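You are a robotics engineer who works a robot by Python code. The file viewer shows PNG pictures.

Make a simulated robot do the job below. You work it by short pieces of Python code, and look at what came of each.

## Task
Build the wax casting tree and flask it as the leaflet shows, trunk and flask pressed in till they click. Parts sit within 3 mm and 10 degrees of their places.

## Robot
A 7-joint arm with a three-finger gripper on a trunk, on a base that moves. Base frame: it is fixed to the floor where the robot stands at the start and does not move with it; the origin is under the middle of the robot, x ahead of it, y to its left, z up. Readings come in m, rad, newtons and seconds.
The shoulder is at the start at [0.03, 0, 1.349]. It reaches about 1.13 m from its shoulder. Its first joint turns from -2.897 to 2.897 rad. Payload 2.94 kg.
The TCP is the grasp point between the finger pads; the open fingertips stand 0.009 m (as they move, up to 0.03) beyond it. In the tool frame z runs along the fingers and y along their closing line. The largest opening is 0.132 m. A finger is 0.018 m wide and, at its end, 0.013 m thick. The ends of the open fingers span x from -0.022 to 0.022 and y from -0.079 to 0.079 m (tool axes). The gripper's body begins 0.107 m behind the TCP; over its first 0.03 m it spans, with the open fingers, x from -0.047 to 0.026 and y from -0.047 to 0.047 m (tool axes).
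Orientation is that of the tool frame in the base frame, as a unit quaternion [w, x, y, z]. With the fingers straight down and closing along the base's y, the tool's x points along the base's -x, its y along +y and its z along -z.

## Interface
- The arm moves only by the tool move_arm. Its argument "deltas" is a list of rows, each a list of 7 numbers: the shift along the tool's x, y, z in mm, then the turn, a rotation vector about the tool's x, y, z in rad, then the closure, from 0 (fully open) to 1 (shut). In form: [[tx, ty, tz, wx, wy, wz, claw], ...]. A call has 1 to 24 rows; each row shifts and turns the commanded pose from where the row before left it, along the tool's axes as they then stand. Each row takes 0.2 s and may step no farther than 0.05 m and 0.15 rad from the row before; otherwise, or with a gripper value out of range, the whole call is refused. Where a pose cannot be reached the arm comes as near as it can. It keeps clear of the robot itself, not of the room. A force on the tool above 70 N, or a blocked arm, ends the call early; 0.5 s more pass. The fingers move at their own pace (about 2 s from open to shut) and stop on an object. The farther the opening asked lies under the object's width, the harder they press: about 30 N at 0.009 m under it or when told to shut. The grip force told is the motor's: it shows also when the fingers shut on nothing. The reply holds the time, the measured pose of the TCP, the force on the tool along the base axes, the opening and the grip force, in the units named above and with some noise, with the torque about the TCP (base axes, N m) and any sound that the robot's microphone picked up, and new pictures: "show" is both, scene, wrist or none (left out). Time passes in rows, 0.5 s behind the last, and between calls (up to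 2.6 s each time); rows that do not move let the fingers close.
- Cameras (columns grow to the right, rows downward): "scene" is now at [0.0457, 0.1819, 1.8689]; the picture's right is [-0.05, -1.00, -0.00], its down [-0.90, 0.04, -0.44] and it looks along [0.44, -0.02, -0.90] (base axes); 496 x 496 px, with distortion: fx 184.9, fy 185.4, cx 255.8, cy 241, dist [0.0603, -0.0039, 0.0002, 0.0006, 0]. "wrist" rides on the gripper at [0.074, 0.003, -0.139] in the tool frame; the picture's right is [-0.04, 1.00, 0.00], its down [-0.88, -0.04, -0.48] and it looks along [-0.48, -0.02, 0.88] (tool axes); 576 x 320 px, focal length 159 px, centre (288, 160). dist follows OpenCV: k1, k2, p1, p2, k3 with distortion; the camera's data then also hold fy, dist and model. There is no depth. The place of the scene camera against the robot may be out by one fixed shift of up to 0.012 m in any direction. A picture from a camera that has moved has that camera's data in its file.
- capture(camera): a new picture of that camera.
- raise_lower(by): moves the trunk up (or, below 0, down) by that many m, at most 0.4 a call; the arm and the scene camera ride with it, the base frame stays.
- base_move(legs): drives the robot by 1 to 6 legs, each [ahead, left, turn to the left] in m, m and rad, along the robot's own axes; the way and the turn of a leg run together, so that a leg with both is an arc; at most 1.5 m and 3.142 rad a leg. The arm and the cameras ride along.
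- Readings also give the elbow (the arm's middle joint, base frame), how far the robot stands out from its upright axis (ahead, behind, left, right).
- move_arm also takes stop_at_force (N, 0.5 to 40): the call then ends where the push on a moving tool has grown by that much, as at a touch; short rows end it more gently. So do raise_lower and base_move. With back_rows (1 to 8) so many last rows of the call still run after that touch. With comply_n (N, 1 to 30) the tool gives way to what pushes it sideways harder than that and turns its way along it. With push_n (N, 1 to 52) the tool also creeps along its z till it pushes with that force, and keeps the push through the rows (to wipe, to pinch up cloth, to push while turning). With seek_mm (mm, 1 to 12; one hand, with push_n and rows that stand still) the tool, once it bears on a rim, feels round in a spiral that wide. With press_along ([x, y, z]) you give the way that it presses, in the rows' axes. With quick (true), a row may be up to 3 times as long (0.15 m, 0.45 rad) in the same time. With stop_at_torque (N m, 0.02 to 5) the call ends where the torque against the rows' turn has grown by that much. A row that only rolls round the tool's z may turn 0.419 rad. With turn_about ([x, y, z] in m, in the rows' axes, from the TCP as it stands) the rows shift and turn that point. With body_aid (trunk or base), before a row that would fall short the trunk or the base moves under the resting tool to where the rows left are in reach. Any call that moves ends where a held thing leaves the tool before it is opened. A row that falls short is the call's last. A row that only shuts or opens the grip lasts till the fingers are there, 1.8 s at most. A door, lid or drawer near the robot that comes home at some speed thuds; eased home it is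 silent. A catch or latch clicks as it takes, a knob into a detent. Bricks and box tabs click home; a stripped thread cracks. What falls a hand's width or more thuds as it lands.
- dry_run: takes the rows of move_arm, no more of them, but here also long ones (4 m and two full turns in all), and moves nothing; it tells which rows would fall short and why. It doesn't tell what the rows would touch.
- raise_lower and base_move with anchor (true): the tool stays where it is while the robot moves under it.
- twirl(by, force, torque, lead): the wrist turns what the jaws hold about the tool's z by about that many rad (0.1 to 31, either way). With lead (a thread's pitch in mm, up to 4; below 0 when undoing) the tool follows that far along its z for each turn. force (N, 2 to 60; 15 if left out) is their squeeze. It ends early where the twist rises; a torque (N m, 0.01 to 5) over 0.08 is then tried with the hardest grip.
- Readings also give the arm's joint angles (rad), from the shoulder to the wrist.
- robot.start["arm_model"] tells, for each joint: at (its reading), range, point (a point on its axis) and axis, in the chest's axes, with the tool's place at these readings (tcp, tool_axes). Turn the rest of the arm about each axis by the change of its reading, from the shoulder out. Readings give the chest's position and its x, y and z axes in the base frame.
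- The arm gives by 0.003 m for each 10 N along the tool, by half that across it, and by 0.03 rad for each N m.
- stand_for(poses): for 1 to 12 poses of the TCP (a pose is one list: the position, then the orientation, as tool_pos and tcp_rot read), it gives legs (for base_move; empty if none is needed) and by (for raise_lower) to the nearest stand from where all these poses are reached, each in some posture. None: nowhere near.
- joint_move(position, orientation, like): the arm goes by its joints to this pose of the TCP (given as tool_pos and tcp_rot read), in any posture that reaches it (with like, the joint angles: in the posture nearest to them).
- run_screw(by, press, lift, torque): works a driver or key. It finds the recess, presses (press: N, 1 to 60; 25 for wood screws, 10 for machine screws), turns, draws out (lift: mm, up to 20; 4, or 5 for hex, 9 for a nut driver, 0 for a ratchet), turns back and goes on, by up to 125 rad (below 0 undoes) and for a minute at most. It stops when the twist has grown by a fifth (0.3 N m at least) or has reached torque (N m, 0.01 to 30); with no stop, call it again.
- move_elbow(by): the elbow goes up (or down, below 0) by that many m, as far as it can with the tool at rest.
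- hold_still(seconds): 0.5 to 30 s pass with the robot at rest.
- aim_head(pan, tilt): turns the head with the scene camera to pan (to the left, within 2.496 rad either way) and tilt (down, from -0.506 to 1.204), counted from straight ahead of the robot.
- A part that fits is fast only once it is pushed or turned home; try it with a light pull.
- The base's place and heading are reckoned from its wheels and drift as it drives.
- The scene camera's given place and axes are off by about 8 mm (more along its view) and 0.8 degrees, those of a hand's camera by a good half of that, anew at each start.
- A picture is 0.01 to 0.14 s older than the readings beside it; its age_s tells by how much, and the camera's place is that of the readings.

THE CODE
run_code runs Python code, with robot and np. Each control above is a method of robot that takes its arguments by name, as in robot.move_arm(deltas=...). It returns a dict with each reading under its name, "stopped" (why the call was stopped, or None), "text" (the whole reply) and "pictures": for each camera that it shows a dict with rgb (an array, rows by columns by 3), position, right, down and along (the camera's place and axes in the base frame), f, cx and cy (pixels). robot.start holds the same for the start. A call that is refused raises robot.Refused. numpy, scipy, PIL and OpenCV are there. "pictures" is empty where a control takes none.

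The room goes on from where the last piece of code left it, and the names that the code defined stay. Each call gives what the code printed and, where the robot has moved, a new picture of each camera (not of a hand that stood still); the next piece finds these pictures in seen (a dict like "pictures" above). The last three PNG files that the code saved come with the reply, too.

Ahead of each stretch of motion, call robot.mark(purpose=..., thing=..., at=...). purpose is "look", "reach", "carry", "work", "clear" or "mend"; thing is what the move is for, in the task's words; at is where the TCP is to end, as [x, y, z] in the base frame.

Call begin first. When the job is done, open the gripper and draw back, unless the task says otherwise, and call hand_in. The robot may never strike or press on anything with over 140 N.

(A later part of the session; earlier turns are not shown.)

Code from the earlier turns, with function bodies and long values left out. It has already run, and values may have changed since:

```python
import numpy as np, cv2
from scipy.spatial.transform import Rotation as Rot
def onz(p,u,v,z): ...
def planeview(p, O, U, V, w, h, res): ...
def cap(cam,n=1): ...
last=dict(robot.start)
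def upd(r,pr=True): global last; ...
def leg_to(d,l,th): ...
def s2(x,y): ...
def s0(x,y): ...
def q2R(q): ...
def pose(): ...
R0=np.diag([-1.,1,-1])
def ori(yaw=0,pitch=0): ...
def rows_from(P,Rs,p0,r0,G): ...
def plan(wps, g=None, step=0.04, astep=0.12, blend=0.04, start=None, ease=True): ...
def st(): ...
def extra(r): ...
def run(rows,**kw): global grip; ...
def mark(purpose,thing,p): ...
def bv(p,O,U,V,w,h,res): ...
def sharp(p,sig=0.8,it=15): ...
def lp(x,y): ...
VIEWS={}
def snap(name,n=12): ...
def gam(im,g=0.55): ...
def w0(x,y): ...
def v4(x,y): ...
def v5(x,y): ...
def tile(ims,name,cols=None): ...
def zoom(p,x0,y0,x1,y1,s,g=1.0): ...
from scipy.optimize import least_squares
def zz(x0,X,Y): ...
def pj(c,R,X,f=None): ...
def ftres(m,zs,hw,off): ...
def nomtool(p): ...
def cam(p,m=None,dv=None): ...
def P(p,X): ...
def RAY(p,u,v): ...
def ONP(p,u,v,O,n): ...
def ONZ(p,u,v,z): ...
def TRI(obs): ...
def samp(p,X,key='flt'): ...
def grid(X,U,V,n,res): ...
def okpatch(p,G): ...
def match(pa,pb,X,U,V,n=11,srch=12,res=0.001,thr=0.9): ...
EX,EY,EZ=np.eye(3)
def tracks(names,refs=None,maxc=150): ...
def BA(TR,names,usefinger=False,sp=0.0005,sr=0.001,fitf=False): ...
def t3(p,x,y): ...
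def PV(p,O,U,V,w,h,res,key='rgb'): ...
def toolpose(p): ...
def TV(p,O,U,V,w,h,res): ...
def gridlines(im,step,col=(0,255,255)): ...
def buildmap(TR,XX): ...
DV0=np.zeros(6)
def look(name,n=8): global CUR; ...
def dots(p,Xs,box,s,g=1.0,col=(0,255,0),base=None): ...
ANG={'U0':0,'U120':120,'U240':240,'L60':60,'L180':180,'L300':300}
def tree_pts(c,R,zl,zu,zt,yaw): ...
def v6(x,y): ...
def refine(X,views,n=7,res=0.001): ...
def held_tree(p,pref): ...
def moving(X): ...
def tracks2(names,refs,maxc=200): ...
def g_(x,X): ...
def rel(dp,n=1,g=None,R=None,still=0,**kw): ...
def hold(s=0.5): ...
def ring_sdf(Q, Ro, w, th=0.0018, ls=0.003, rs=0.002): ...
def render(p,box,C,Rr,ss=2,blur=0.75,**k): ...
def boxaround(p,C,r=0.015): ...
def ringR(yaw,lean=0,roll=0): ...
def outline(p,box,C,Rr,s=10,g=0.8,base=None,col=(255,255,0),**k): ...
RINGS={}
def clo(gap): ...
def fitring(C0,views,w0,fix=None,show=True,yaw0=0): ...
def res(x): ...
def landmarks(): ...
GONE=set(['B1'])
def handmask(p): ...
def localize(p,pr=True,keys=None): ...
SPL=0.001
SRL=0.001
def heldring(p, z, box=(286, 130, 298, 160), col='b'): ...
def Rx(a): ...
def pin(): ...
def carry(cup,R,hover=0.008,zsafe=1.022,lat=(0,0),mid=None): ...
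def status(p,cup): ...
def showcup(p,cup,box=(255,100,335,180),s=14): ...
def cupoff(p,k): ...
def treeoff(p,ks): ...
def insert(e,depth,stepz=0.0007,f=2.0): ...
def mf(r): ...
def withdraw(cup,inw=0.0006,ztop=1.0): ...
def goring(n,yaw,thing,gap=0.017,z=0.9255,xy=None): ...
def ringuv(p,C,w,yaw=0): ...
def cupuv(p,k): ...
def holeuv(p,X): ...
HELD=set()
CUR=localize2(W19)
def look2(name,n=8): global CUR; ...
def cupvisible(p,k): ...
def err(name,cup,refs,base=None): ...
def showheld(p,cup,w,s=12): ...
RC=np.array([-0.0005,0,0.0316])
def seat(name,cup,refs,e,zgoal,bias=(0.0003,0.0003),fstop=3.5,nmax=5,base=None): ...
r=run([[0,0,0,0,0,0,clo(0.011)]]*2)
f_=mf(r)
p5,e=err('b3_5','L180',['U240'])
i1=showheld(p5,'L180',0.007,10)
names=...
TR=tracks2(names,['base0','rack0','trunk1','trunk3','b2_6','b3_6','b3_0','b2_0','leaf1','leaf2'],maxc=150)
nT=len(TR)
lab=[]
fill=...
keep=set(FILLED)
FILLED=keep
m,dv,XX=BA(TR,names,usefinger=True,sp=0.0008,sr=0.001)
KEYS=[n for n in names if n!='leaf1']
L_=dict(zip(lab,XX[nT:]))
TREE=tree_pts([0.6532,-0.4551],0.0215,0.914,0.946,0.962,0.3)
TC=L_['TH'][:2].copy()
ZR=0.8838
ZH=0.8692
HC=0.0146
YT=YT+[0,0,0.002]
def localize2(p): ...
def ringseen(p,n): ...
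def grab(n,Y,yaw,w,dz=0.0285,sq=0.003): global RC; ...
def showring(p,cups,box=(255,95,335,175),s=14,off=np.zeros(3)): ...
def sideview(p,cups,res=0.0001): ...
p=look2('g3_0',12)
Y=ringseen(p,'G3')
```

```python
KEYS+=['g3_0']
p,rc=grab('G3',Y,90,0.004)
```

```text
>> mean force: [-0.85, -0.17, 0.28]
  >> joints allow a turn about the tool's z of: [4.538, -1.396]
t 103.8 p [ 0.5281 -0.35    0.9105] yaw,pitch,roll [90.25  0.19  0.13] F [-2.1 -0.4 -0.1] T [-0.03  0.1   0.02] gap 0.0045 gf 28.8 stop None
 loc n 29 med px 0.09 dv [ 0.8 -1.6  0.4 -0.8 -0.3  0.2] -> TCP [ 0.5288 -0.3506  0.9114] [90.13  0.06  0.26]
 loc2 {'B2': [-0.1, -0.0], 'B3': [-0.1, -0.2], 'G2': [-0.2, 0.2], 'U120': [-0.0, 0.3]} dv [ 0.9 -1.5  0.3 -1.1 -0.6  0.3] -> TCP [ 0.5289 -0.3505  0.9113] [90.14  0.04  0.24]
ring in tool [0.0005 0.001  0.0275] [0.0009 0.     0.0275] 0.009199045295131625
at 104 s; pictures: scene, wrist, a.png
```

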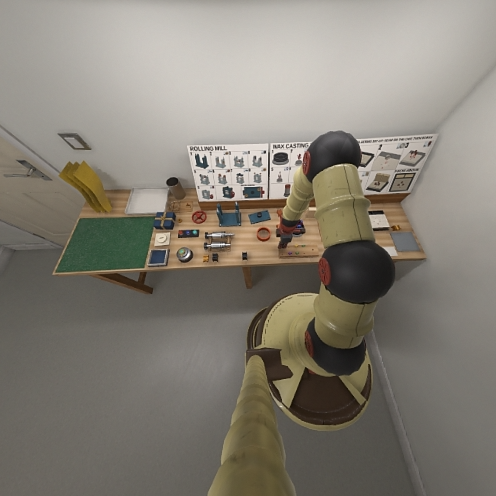

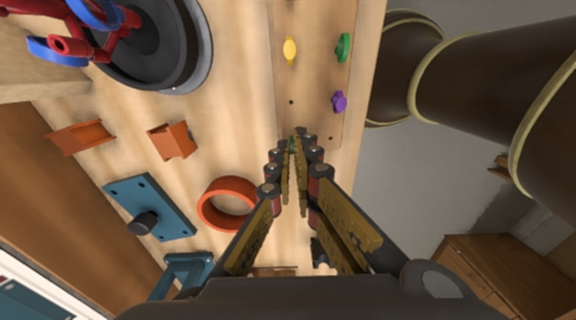

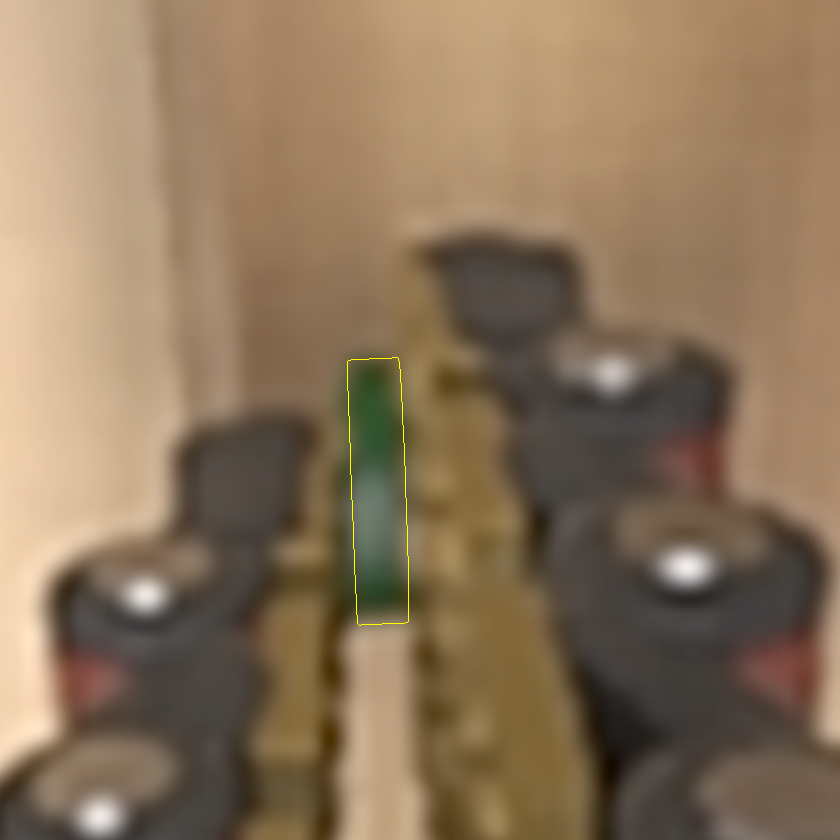

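```python
RC[0]=0.0007;TARGET='U0';R=ori(90.3)
mark('carry','green ring',TREE['U0']+[0,0,-0.0045]-R@pin())
carry('U0',R,hover=0.007,zsafe=1.026,lat=(-0.0006,0))
p,e=err('g3_2','U0',[]);KEYS+=['g3_2']
tile([showheld(p,'U0',0.004)],'a.png')
```

```text
14 every row is in reach
  >> joints allow a turn about the tool's z of: [4.712, -1.222]
t 107.6 p [ 0.6725 -0.4545  1.0006] yaw,pitch,roll [90.16 -0.    0.  ] F [0.1 0.4 0.4] T [-0.    0.02 -0.01] gap 0.0045 gf 28.5 stop None
 loc n 35 med px 0.07 dv [-0.6 -1.3  0.1  0.7  0.  -0.5] -> TCP [ 0.6725 -0.4549  1.001 ] [90.2   0.07  0.1 ]
 loc2 {'B1': [-0.3, 0.1], 'G1': [0.0, 0.2], 'TH': [0.2, -0.1], 'U240': [0.0, 0.1]} dv [-0.6 -1.2  0.1  0.5  0.3 -0.9] -> TCP [ 0.6724 -0.4548  1.0011] [90.17  0.06  0.11]
 pin - cup (mm) [-2.35 -0.45  8.07] knuckle clearance 44.9
 => error mm [-2.35 -0.45  8.07]
at 108 s; pictures: scene, wrist, a.png
```

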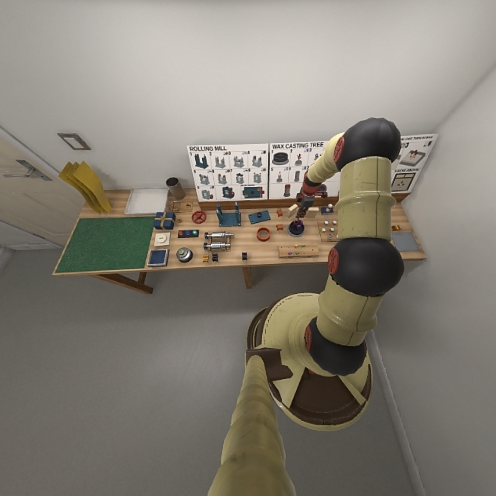

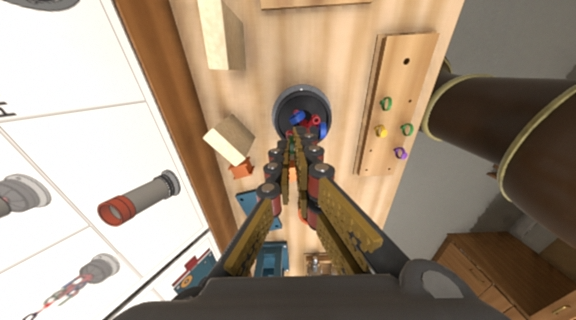

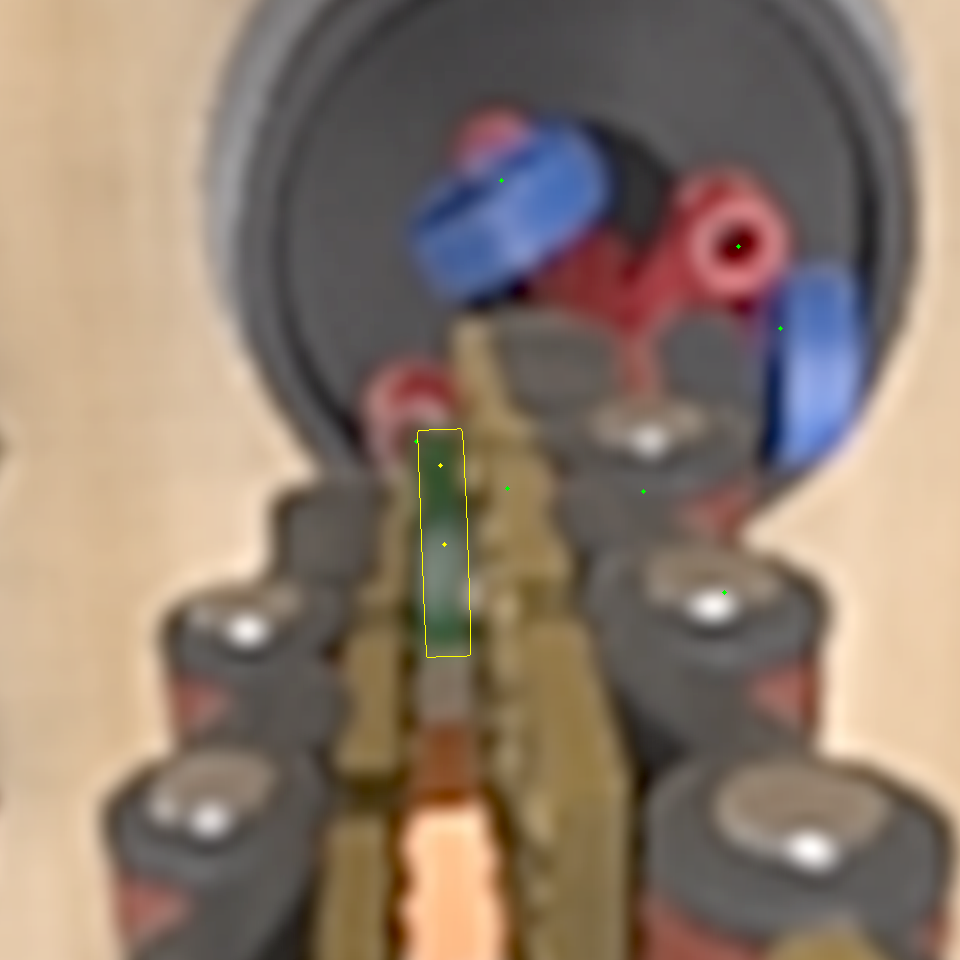

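```python
def finish(name,cup,e,w,zgoal=-0.0049):
    if np.linalg.norm(e[:2])>0.0012 or e[2]>0.0058:
        rel(np.r_[-e[:2],min(0.0042-e[2],-0.0003)],2);p,e=err(name,cup,[])
    if np.linalg.norm(e[:2])>0.0018:
        rel(np.r_[-e[:2],-0.0002],1);p,e=err(name,cup,[])
    p,e,f_=seat(name,cup,[],e,zgoal,bias=(0,0))
    tile([showheld(p,cup,w)],'a.png');return p,e,f_
p,e,f_=finish('g3_4','U0',e,0.004)
```

```text
>> joints allow a turn about the tool's z of: [4.712, -1.222]
t 108.4 p [ 0.6739 -0.4531  0.9982] yaw,pitch,roll [90.16  0.09  0.07] F [ 0.2 -0.4 -0.8] T [-0.04  0.01  0.02] gap 0.0045 gf 28.3 stop None
 loc n 40 med px 0.04 dv [ 0.9  0.1 -0.2  0.6  0.8 -0. ] -> TCP [ 0.6739 -0.4542  0.9975] [90.15  0.06  0.12]
 loc2 {'B1': [-0.2, 0.1], 'B2': [-0.1, 0.1], 'G1': [-0.1, -0.0], 'TH': [0.2, -0.1], 'U240': [-0.1, -0.0]} dv [ 1.   0.2 -0.2  0.6  0.9  0. ] -> TCP [ 0.6739 -0.4542  0.9975] [90.16  0.06  0.13]
 pin - cup (mm) [-0.93  0.14  4.48] knuckle clearance 42.8
 => error mm [-0.93  0.14  4.48]
  >> mean force: [-1.22, 1.03, 0.3]
  >> joints allow a turn about the tool's z of: [4.712, -1.222]
t 111.5 p [ 0.6749 -0.4547  0.9886] yaw,pitch,roll [90.16  0.19  0.13] F [-1.7  1.3  0.1] T [ 0.03  0.03 -0.01] gap 0.0045 gf 27.7 stop None
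 mean F bench [-0.85  1.35  0.3 ] tool [-1.36  0.84 -0.3 ]
 loc n 34 med px 0.04 dv [ 0.9 -0.5  0.1  0.1  0.7  0.8] -> TCP [ 0.675  -0.4545  0.9882] [90.14  0.14  0.13]
 loc2 {'B1': [-0.2, 0.1], 'B2': [-0.0, 0.1], 'G1': [0.1, -0.0], 'TH': [0.3, -0.2], 'U240': [0.1, 0.1]} dv [ 0.9 -0.4  0.2 -0.1  1.   0.7] -> TCP [ 0.675  -0.4545  0.9882] [90.14  0.13  0.14]
 pin - cup (mm) [ 0.16 -0.11 -4.77] knuckle clearance 36.7
 => error mm [ 0.16 -0.11 -4.77]
at 112 s; pictures: scene, wrist, a.png
```

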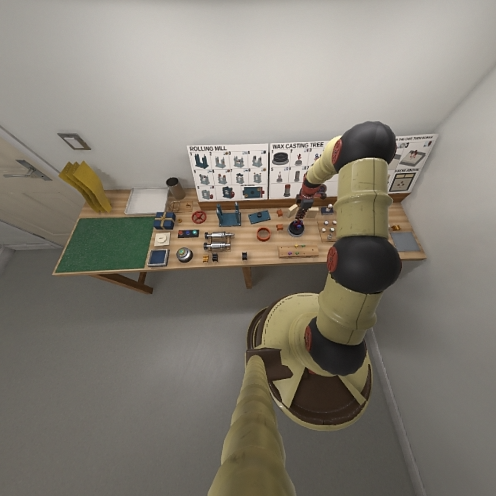

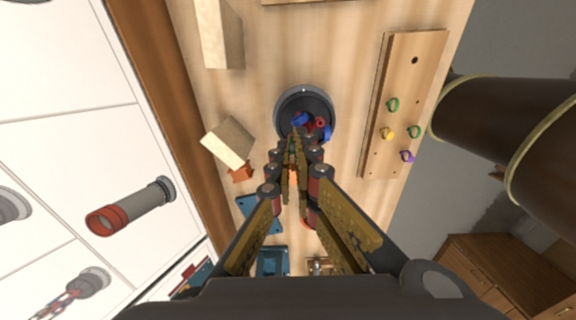

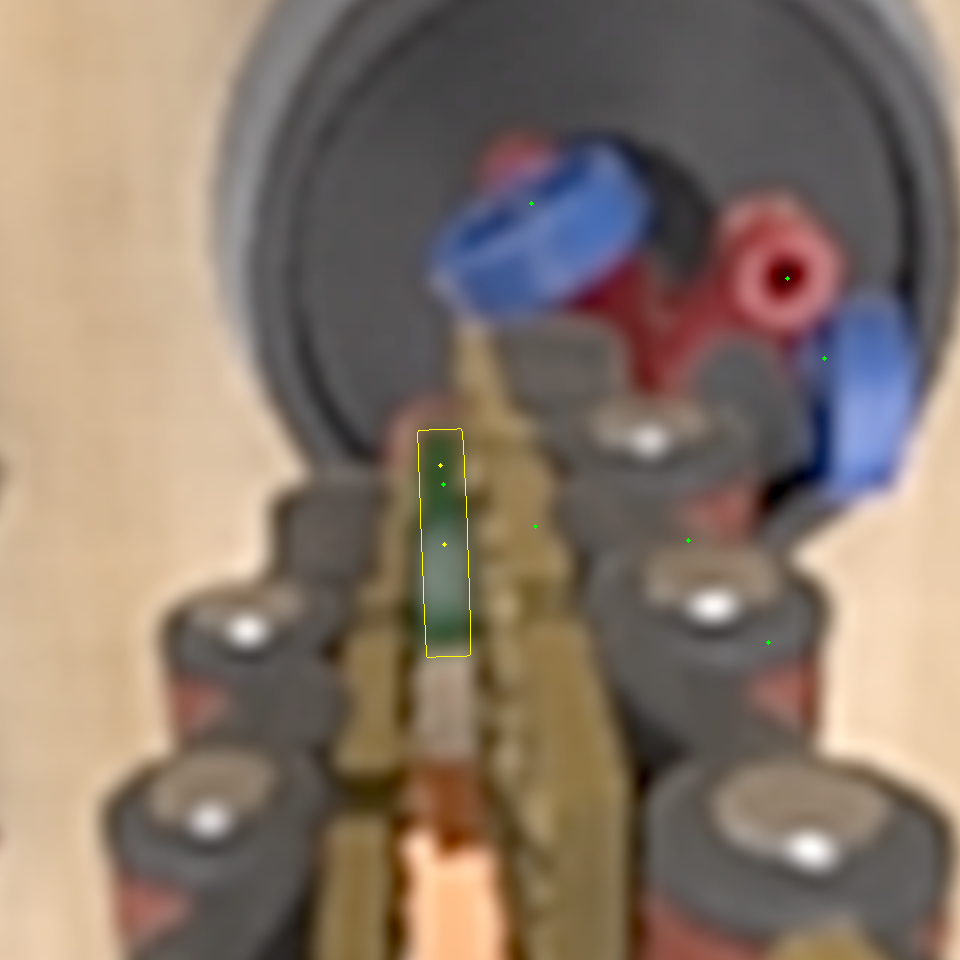

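```python
def release(thing,cup,gap=0.0088,up=0.026):
    t,Rt=CUR;mark('clear',thing,t+[0,0,up]);g=clo(gap)
    rows=[[0,0,0,0,0,0,g]]*2+rows_from([t+EZ*z for z in (0.004,0.010,0.018,up)],[Rt]*4,t,Rt,[g]*4)
    run(rows);FILLED.add(cup)
def goring(n,yaw,thing,gap=0.017,z=0.927,xy=None):
    x=RINGS[n][:2] if xy is None else xy;t,Rt=CUR;R=ori(yaw);tg=np.r_[x,z]
    mark('reach',thing,np.r_[x,z-0.0145])
    y0=Rot.from_matrix(Rt@R0.T).as_euler('ZYX',degrees=True)[0]
    dirv=tg[:2]-t[:2];L=np.linalg.norm(dirv);dirv/=L
    rows,end=plan([(np.r_[t[:2]+dirv*min(0.11,L*0.7),max(t[2],1.012)],ori(y0+(yaw-y0)*0.55)),(np.r_[x,0.957],R),(tg,R)],g=clo(gap),start=CUR,step=0.03,astep=0.14,blend=0.035)
    d=robot.dry_run(deltas=rows[:24])['text'];print(len(rows),d)
    if 'every row' in d: run(rows)
release('green ring','U0');TARGET=None
p6=look2('g3_6',12)
tile([showring(p6,['U0','L180','L300'],s=12)],'a.png')
```

```text
>> joints allow a turn about the tool's z of: [4.712, -1.222]
t 113.2 p [ 0.6737 -0.4535  1.0152] yaw,pitch,roll [90.16  0.24 -0.53] F [ 0.2  0.  -0.1] T [-0.01 -0.01  0.02] gap 0.008 gf 0.0 stop None
 loc n 44 med px 0.05 dv [ 0.6 -1.5 -0.8 -0.7  0.5  0.6] -> TCP [ 0.6737 -0.4551  1.0145] [90.13  0.1  -0.4 ]
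 loc2 {'B1': [-0.1, 0.1], 'G1': [0.1, -0.1], 'TH': [0.2, -0.1], 'U240': [0.0, 0.1]} dv [ 0.6 -1.5 -0.8 -0.8  0.7  0.5] -> TCP [ 0.6737 -0.4551  1.0146] [90.12  0.09 -0.39]
at 113 s; pictures: scene, wrist, a.png
```

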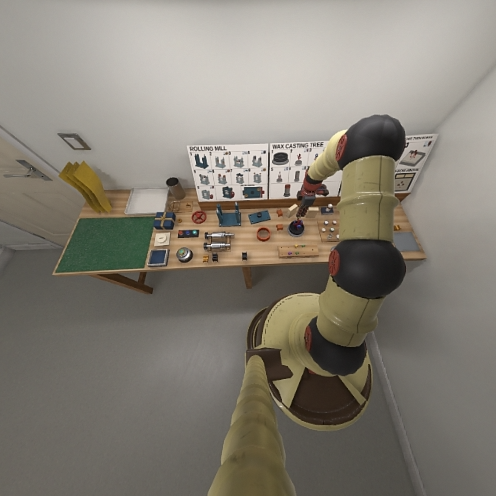

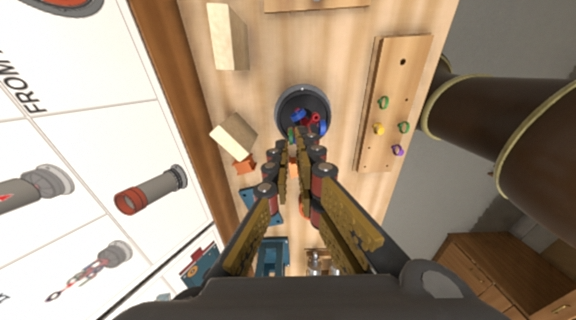

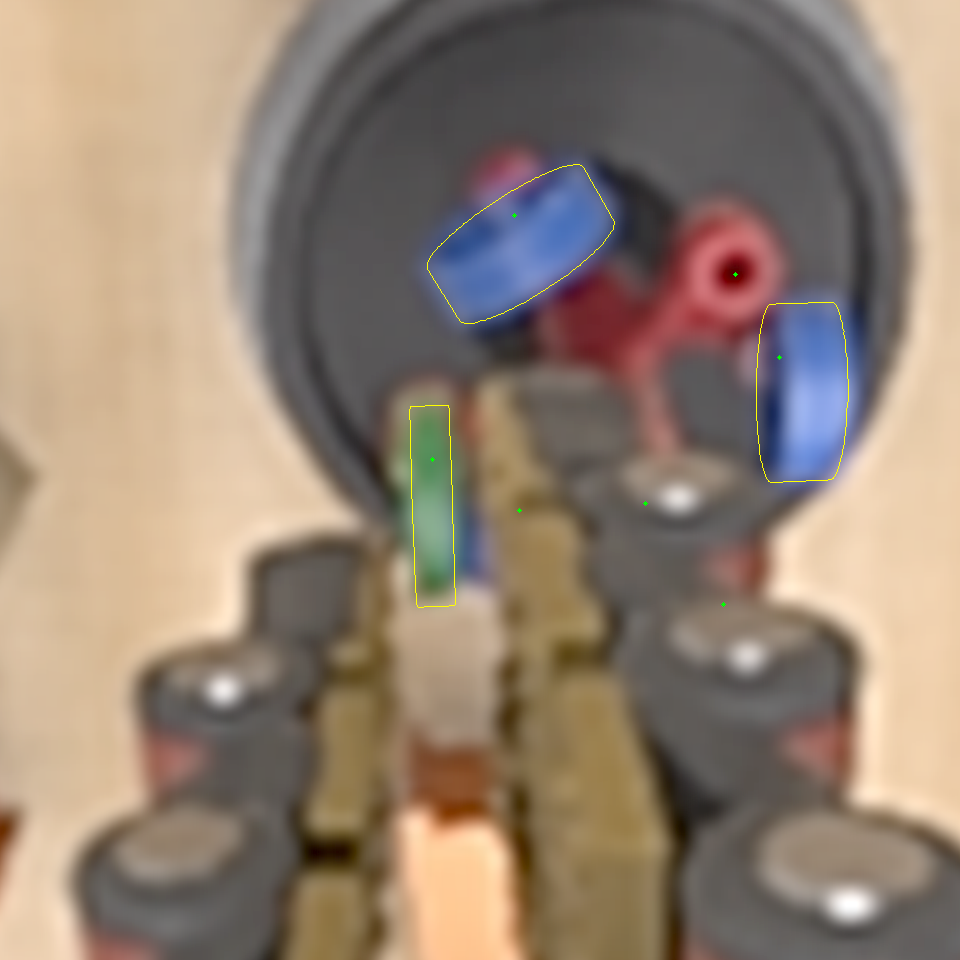

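```python
KEYS+=['g3_6']
goring('G2',90,'green ring')
p=look2('g2_0',12);Y=ringseen(p,'G2');KEYS+=['g2_0']
tile([sideview(p,['L60','L300','L180','U0'])],'b.png')
if np.linalg.norm(Y[:2]-RINGS['G2'][:2])<0.001 and np.linalg.norm(Y[:2]-CUR[0][:2])<0.004:
    p,rc=grab('G2',Y,90,0.004,dz=0.029)
```

```text
9 every row is in reach
  >> joints allow a turn about the tool's z of: [4.712, -1.222]
t 115.5 p [ 0.4847 -0.4333  0.9269] yaw,pitch,roll [90.16  0.21  0.29] F [ 0.4 -0.2  0.3] T [ 0.02  0.   -0.02] gap 0.0168 gf 0.1 stop None
 loc n 25 med px 0.13 dv [ 0.3 -0.1  0.   0.3 -0.1  0.3] -> TCP [ 0.486  -0.4339  0.9268] [90.07  0.05  0.18]
 loc2 {'B1': [0.0, 0.1], 'B3': [-0.1, -0.1], 'G1': [0.1, -0.1], 'G2': [-0.1, 0.1], 'TH': [1.7, 0.8], 'top': [-0.2, -0.2], 'U120': [-0.1, 0.0], 'U240': [-0.1, -0.2]} dv [ 0.4 -0.4  0.3  0.2  0.7  1.1] -> TCP [ 0.4861 -0.4342  0.9272] [90.12  0.05  0.23]
 ring seen at True [ 0.4844 -0.4355  0.8838] in tool [0.0013 0.0015 0.0434]
  >> mean force: [0.27, -0.04, -0.12]
  >> joints allow a turn about the tool's z of: [4.712, -1.222]
t 117.6 p [ 0.4841 -0.4329  0.9124] yaw,pitch,roll [89.91  0.12  0.23] F [-0.7  0.3 -0.3] T [0.   0.01 0.01] gap 0.0043 gf 28.5 stop None
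 loc n 22 med px 0.09 dv [ 2.1 -1.3  0.5 -2.2 -0.2 -0.5] -> TCP [ 0.4841 -0.4339  0.9123] [89.9   0.02  0.15]
 loc2 {'B1': [-0.1, 0.1], 'B3': [-0.0, -0.2], 'G1': [0.3, -0.1], 'TH': [2.1, 0.8], 'top': [-0.1, -0.1], 'U120': [0.0, 0.0], 'U240': [0.3, -0.0]} dv [ 2.  -1.2  0.4 -2.3 -0.6 -0.8] -> TCP [ 0.484  -0.4339  0.9122] [89.88  0.02  0.12]
ring in tool [ 0.0016 -0.0005  0.0284] [0.0016 0.     0.0284] 0.009543190053803318
at 118 s; pictures: scene, wrist, b.png, a.png
```

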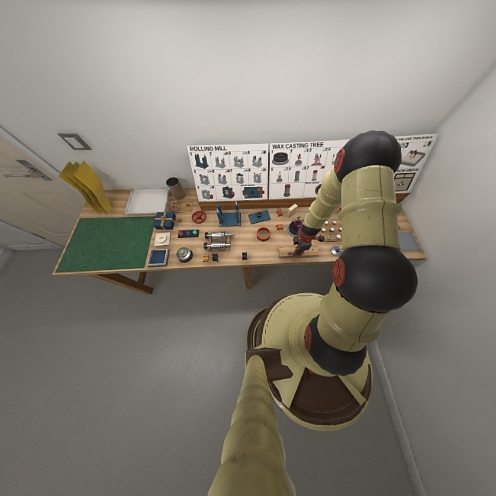

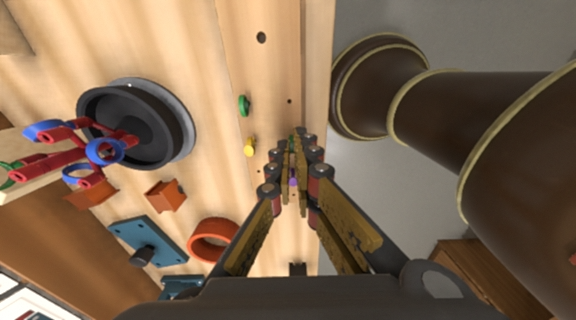

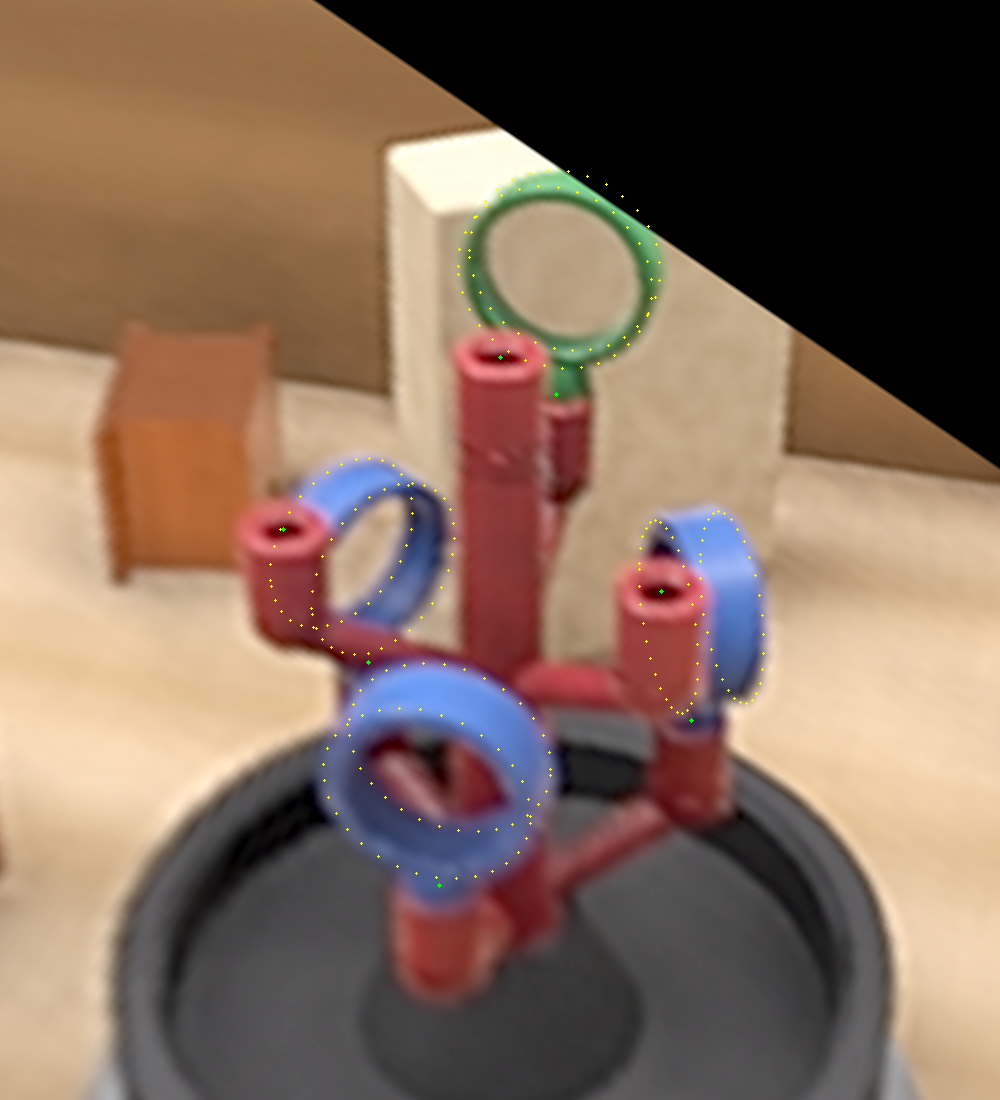

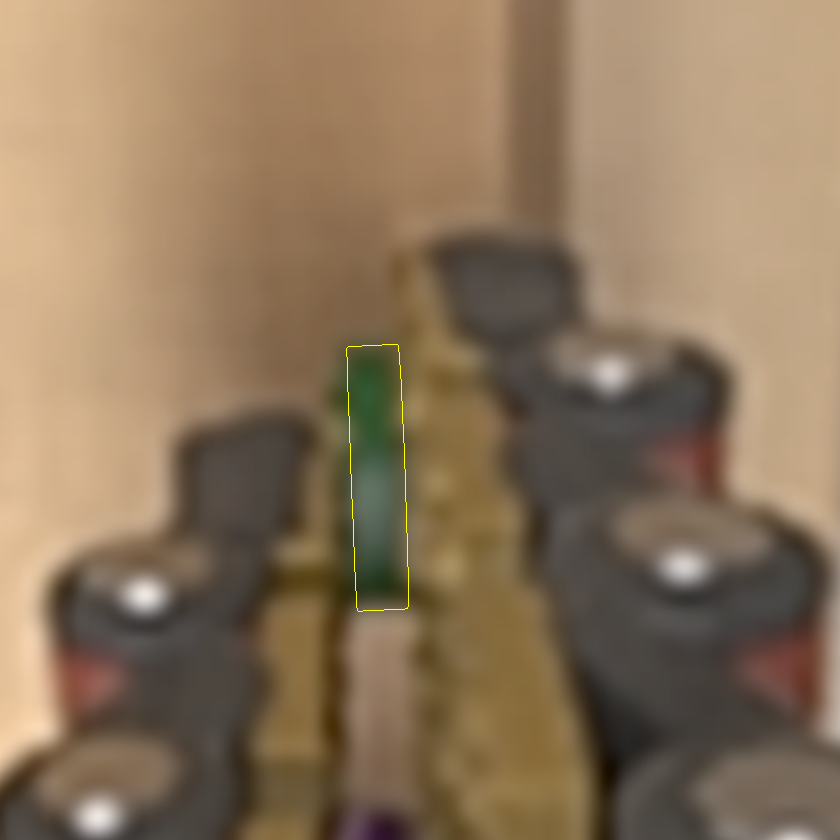

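```python
TARGET='U120';R=ori(30.3)
mark('carry','green ring',TREE[TARGET]+[0,0,-0.0045]-R@pin())
carry(TARGET,R,hover=0.0065,zsafe=1.02)
p,e=err('g2_2',TARGET,[]);KEYS+=['g2_2']
tile([showheld(p,TARGET,0.004)],'b.png')
if np.linalg.norm(e[:2])<0.004 and last['finger_gap']>0.003 and not last['stopped']:
    p,e,f_=finish('g2_4',TARGET,e,0.004)
```

```text
15 every row is in reach
  >> joints allow a turn about the tool's z of: [3.665, -2.269]
t 121.0 p [ 0.6436 -0.4362  1.0011] yaw,pitch,roll [30.34 -0.26 -0.01] F [ 1.  -0.9 -0.8] T [0.   0.04 0.02] gap 0.0043 gf 27.9 stop None
 loc n 33 med px 0.07 dv [-0.4  0.4  0.3  0.1  0.5 -0.4] -> TCP [ 0.6425 -0.4378  1.001 ] [30.21 -0.2   0.01]
 loc2 {'B2': [0.0, 0.1], 'B3': [-0.0, 0.0], 'G1': [-0.2, 0.1], 'G2': [0.0, 0.1], 'G3': [0.1, 0.1], 'U240': [0.1, 0.2]} dv [-0.3  0.5  0.4  0.1  0.8 -0.7] -> TCP [ 0.6426 -0.4377  1.001 ] [30.19 -0.21  0.01]
 pin - cup (mm) [-1.37 -2.07  7.14] knuckle clearance 36.1
 => error mm [-1.37 -2.07  7.14]
  >> joints allow a turn about the tool's z of: [3.491, -2.269]
t 121.7 p [ 0.6453 -0.4335  0.9992] yaw,pitch,roll [30.34 -0.26 -0.01] F [-0.2  0.1  0.2] T [ 0.01  0.02 -0.02] gap 0.0043 gf 28.6 stop None
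 loc n 36 med px 0.06 dv [-0.4  0.1  0.8 -1.  -0.3 -1.1] -> TCP [ 0.6447 -0.4343  0.9985] [30.25 -0.22 -0.  ]
 loc2 {'B2': [-0.0, 0.1], 'B3': [-0.1, -0.0], 'G1': [-0.2, 0.1], 'G3': [0.0, 0.1], 'top': [0.2, -0.0], 'U240': [-0.0, -0.1]} dv [-0.4  0.1  0.7 -1.2 -0.6 -1.2] -> TCP [ 0.6447 -0.4343  0.9983] [30.24 -0.22 -0.02]
 pin - cup (mm) [0.74 1.27 4.46] knuckle clearance 33.6
 => error mm [0.74 1.27 4.46]
  >> mean force: [-0.08, -0.89, 0.67]
  >> joints allow a turn about the tool's z of: [3.491, -2.269]
  >> stopped in row 14: the force on the tool changed by as much as was asked; the commanded pose now lies on the row's line, as far along as the tool got
t 125.0 p [ 0.6443 -0.4352  0.9881] yaw,pitch,roll [30.34 -0.21  0.09] F [-0.8  0.1  0.8] T [ 0.04 -0.02  0.01] gap 0.0043 gf 28.0 stop stopped in row 14: the force on the tool changed by as much as was asked; the commanded pose now lies on the row's line, as far along as the tool got
 loc n 38 med px 0.09 dv [ 0.8  0.2  0.5 -1.  -0.8 -0.8] -> TCP [ 0.6441 -0.4354  0.9886] [30.23 -0.21  0.11]
 loc2 {'B2': [-0.2, 0.2], 'B3': [-0.3, -0.0], 'G3': [-0.1, 0.1], 'U240': [-0.0, 0.1]} dv [ 0.9  0.2  0.3 -1.3 -1.2 -1. ] -> TCP [ 0.6441 -0.4354  0.9884] [30.22 -0.2   0.08]
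 pin - cup (mm) [ 0.15  0.29 -5.46] knuckle clearance 23.6
 => error mm [ 0.15  0.29 -5.46]
at 125 s; pictures: scene, wrist, b.png, a.png
```

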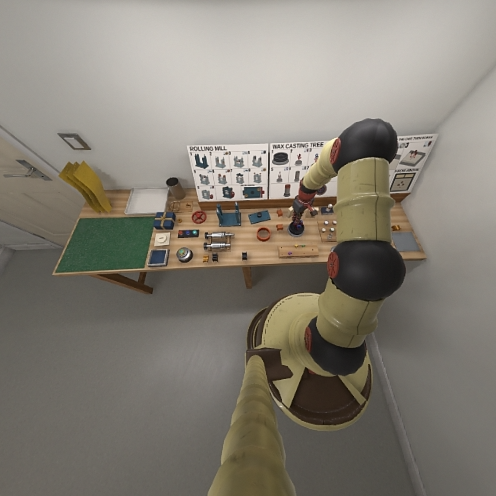

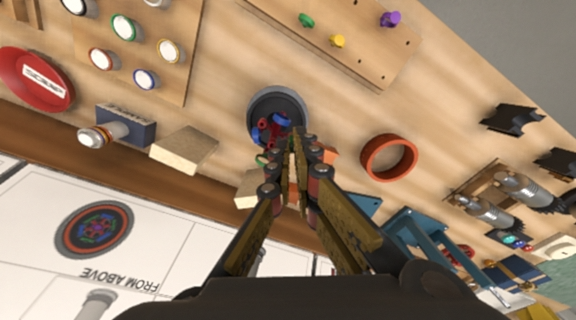

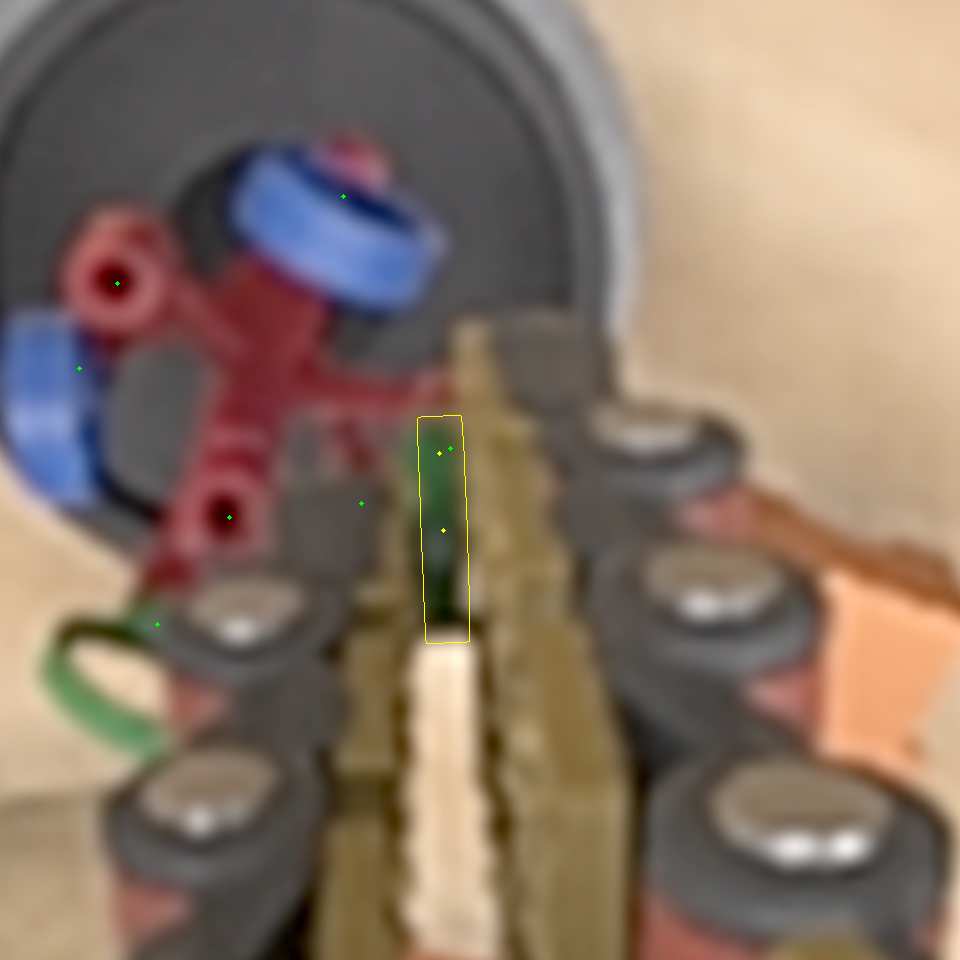

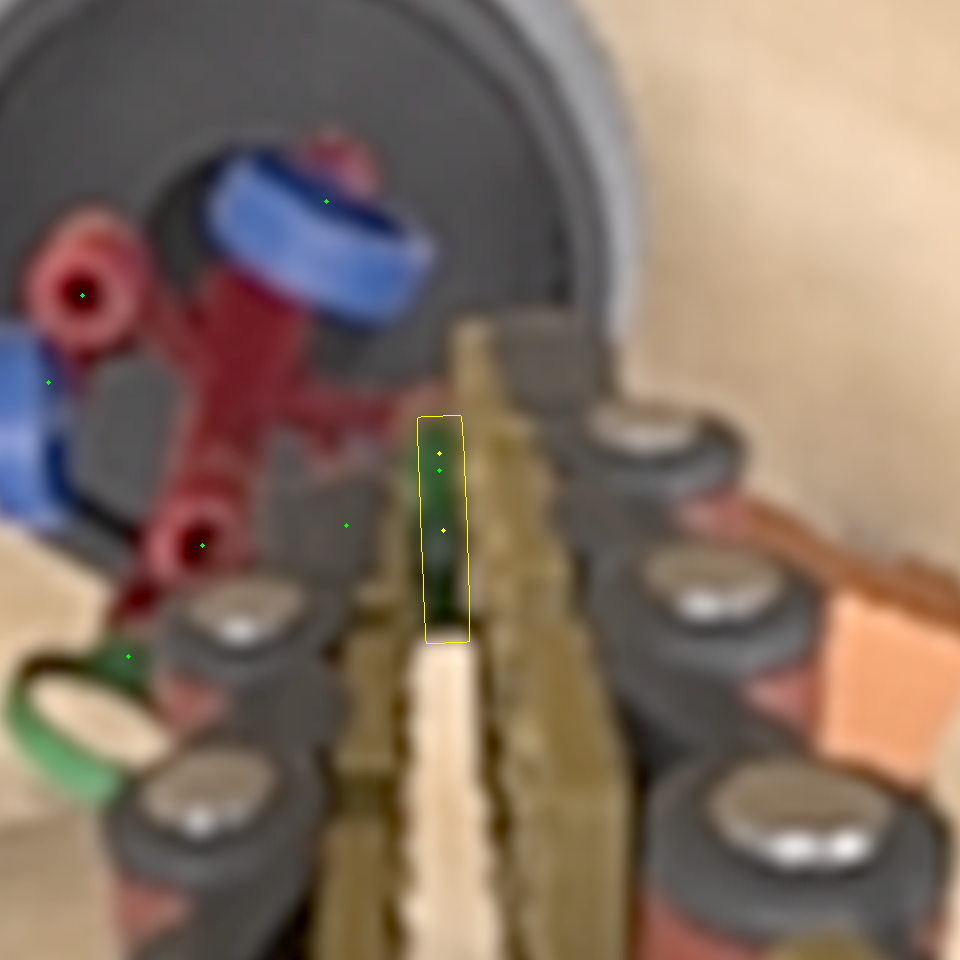

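```python
release('green ring','U120');TARGET=None
p6=look2('g2_6',12);KEYS+=['g2_6']
tile([showring(p6,['U120','L180','U0'],s=12)],'c.png')
goring('G1',-90,'green ring')
p=look2('g1_0',12);Y=ringseen(p,'G1');KEYS+=['g1_0']
tile([sideview(p,['L60','L300','L180','U0','U120'])],'b.png')
if np.linalg.norm(Y[:2]-RINGS['G1'][:2])<0.001 and np.linalg.norm(Y[:2]-CUR[0][:2])<0.004:
    p,rc=grab('G1',Y,-90,0.004,dz=0.029)
```

```text
>> joints allow a turn about the tool's z of: [3.491, -2.269]
t 126.7 p [ 0.6434 -0.4355  1.0138] yaw,pitch,roll [30.34 -0.31  0.14] F [-0.3 -0.4 -0.2] T [-0.02  0.01  0.  ] gap 0.0077 gf 0.0 stop None
 loc n 37 med px 0.06 dv [ 0.  -1.2 -1.4 -0.4  0.4 -0.2] -> TCP [ 0.6431 -0.4358  1.014 ] [30.25 -0.21  0.04]
 loc2 {'B2': [0.1, 0.1], 'B3': [-0.1, 0.0], 'G1': [-0.2, -0.0], 'G2': [0.1, 0.1], 'G3': [-0.0, 0.2], 'top': [0.4, 0.4], 'U240': [-0.0, -0.2]} dv [ 0.1 -1.2 -1.4 -0.5  0.4 -0.4] -> TCP [ 0.6431 -0.4357  1.014 ] [30.24 -0.22  0.04]
17 every row is in reach
  >> joints allow a turn about the tool's z of: [1.571, -4.363]
t 130.5 p [ 0.5306 -0.4764  0.9291] yaw,pitch,roll [-90.09  -0.3    0.21] F [-0.9 -0.   0.2] T [0.06 0.   0.  ] gap 0.0167 gf 0.0 stop None
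 loc n 13 med px 0.25 dv [ 1.2  0.5 -0.5  0.9 -0.5 -0. ] -> TCP [ 0.5311 -0.4762  0.9293] [-90.1   -0.34   0.23]
 loc2 {'B1': [0.2, -0.1], 'B2': [0.2, 0.1], 'G1': [0.1, 0.3], 'G2': [0.2, -0.1], 'top': [0.1, -0.1], 'U240': [0.1, 0.1]} dv [ 1.8  0.3 -0.8  0.4 -0.2 -0.6] -> TCP [ 0.5316 -0.4764  0.929 ] [-90.14  -0.32   0.22]
 ring seen at True [ 0.5287 -0.4766  0.8838] in tool [-0.0004 -0.0031  0.0452]
  >> mean force: [0.63, 0.28, -0.09]
  >> joints allow a turn about the tool's z of: [1.571, -4.363]
t 132.9 p [ 0.5262 -0.4759  0.9096] yaw,pitch,roll [-90.16   0.19   0.14] F [ 2.5 -0.4  0.8] T [ 0.01 -0.04  0.  ] gap 0.0041 gf 28.1 stop None
 loc n 12 med px 0.10 dv [ 0.1  0.6  0.2 -0.1  0.  -0. ] -> TCP [ 0.5274 -0.4755  0.9109] [-90.13   0.16   0.2 ]
 loc2 {'B1': [0.2, -0.1], 'B2': [0.1, -0.0], 'G2': [0.2, -0.1], 'top': [0.2, -0.1], 'U240': [-0.2, 0.2]} dv [ 0.3  0.6  0.2 -0.1  0.2 -0.4] -> TCP [ 0.5276 -0.4755  0.9109] [-90.15   0.16   0.19]
ring in tool [-0.001   0.001   0.0271] [-0.0017  0.      0.0271] 0.00968283242286076
at 133 s; pictures: scene, wrist, c.png, b.png, a.png
```

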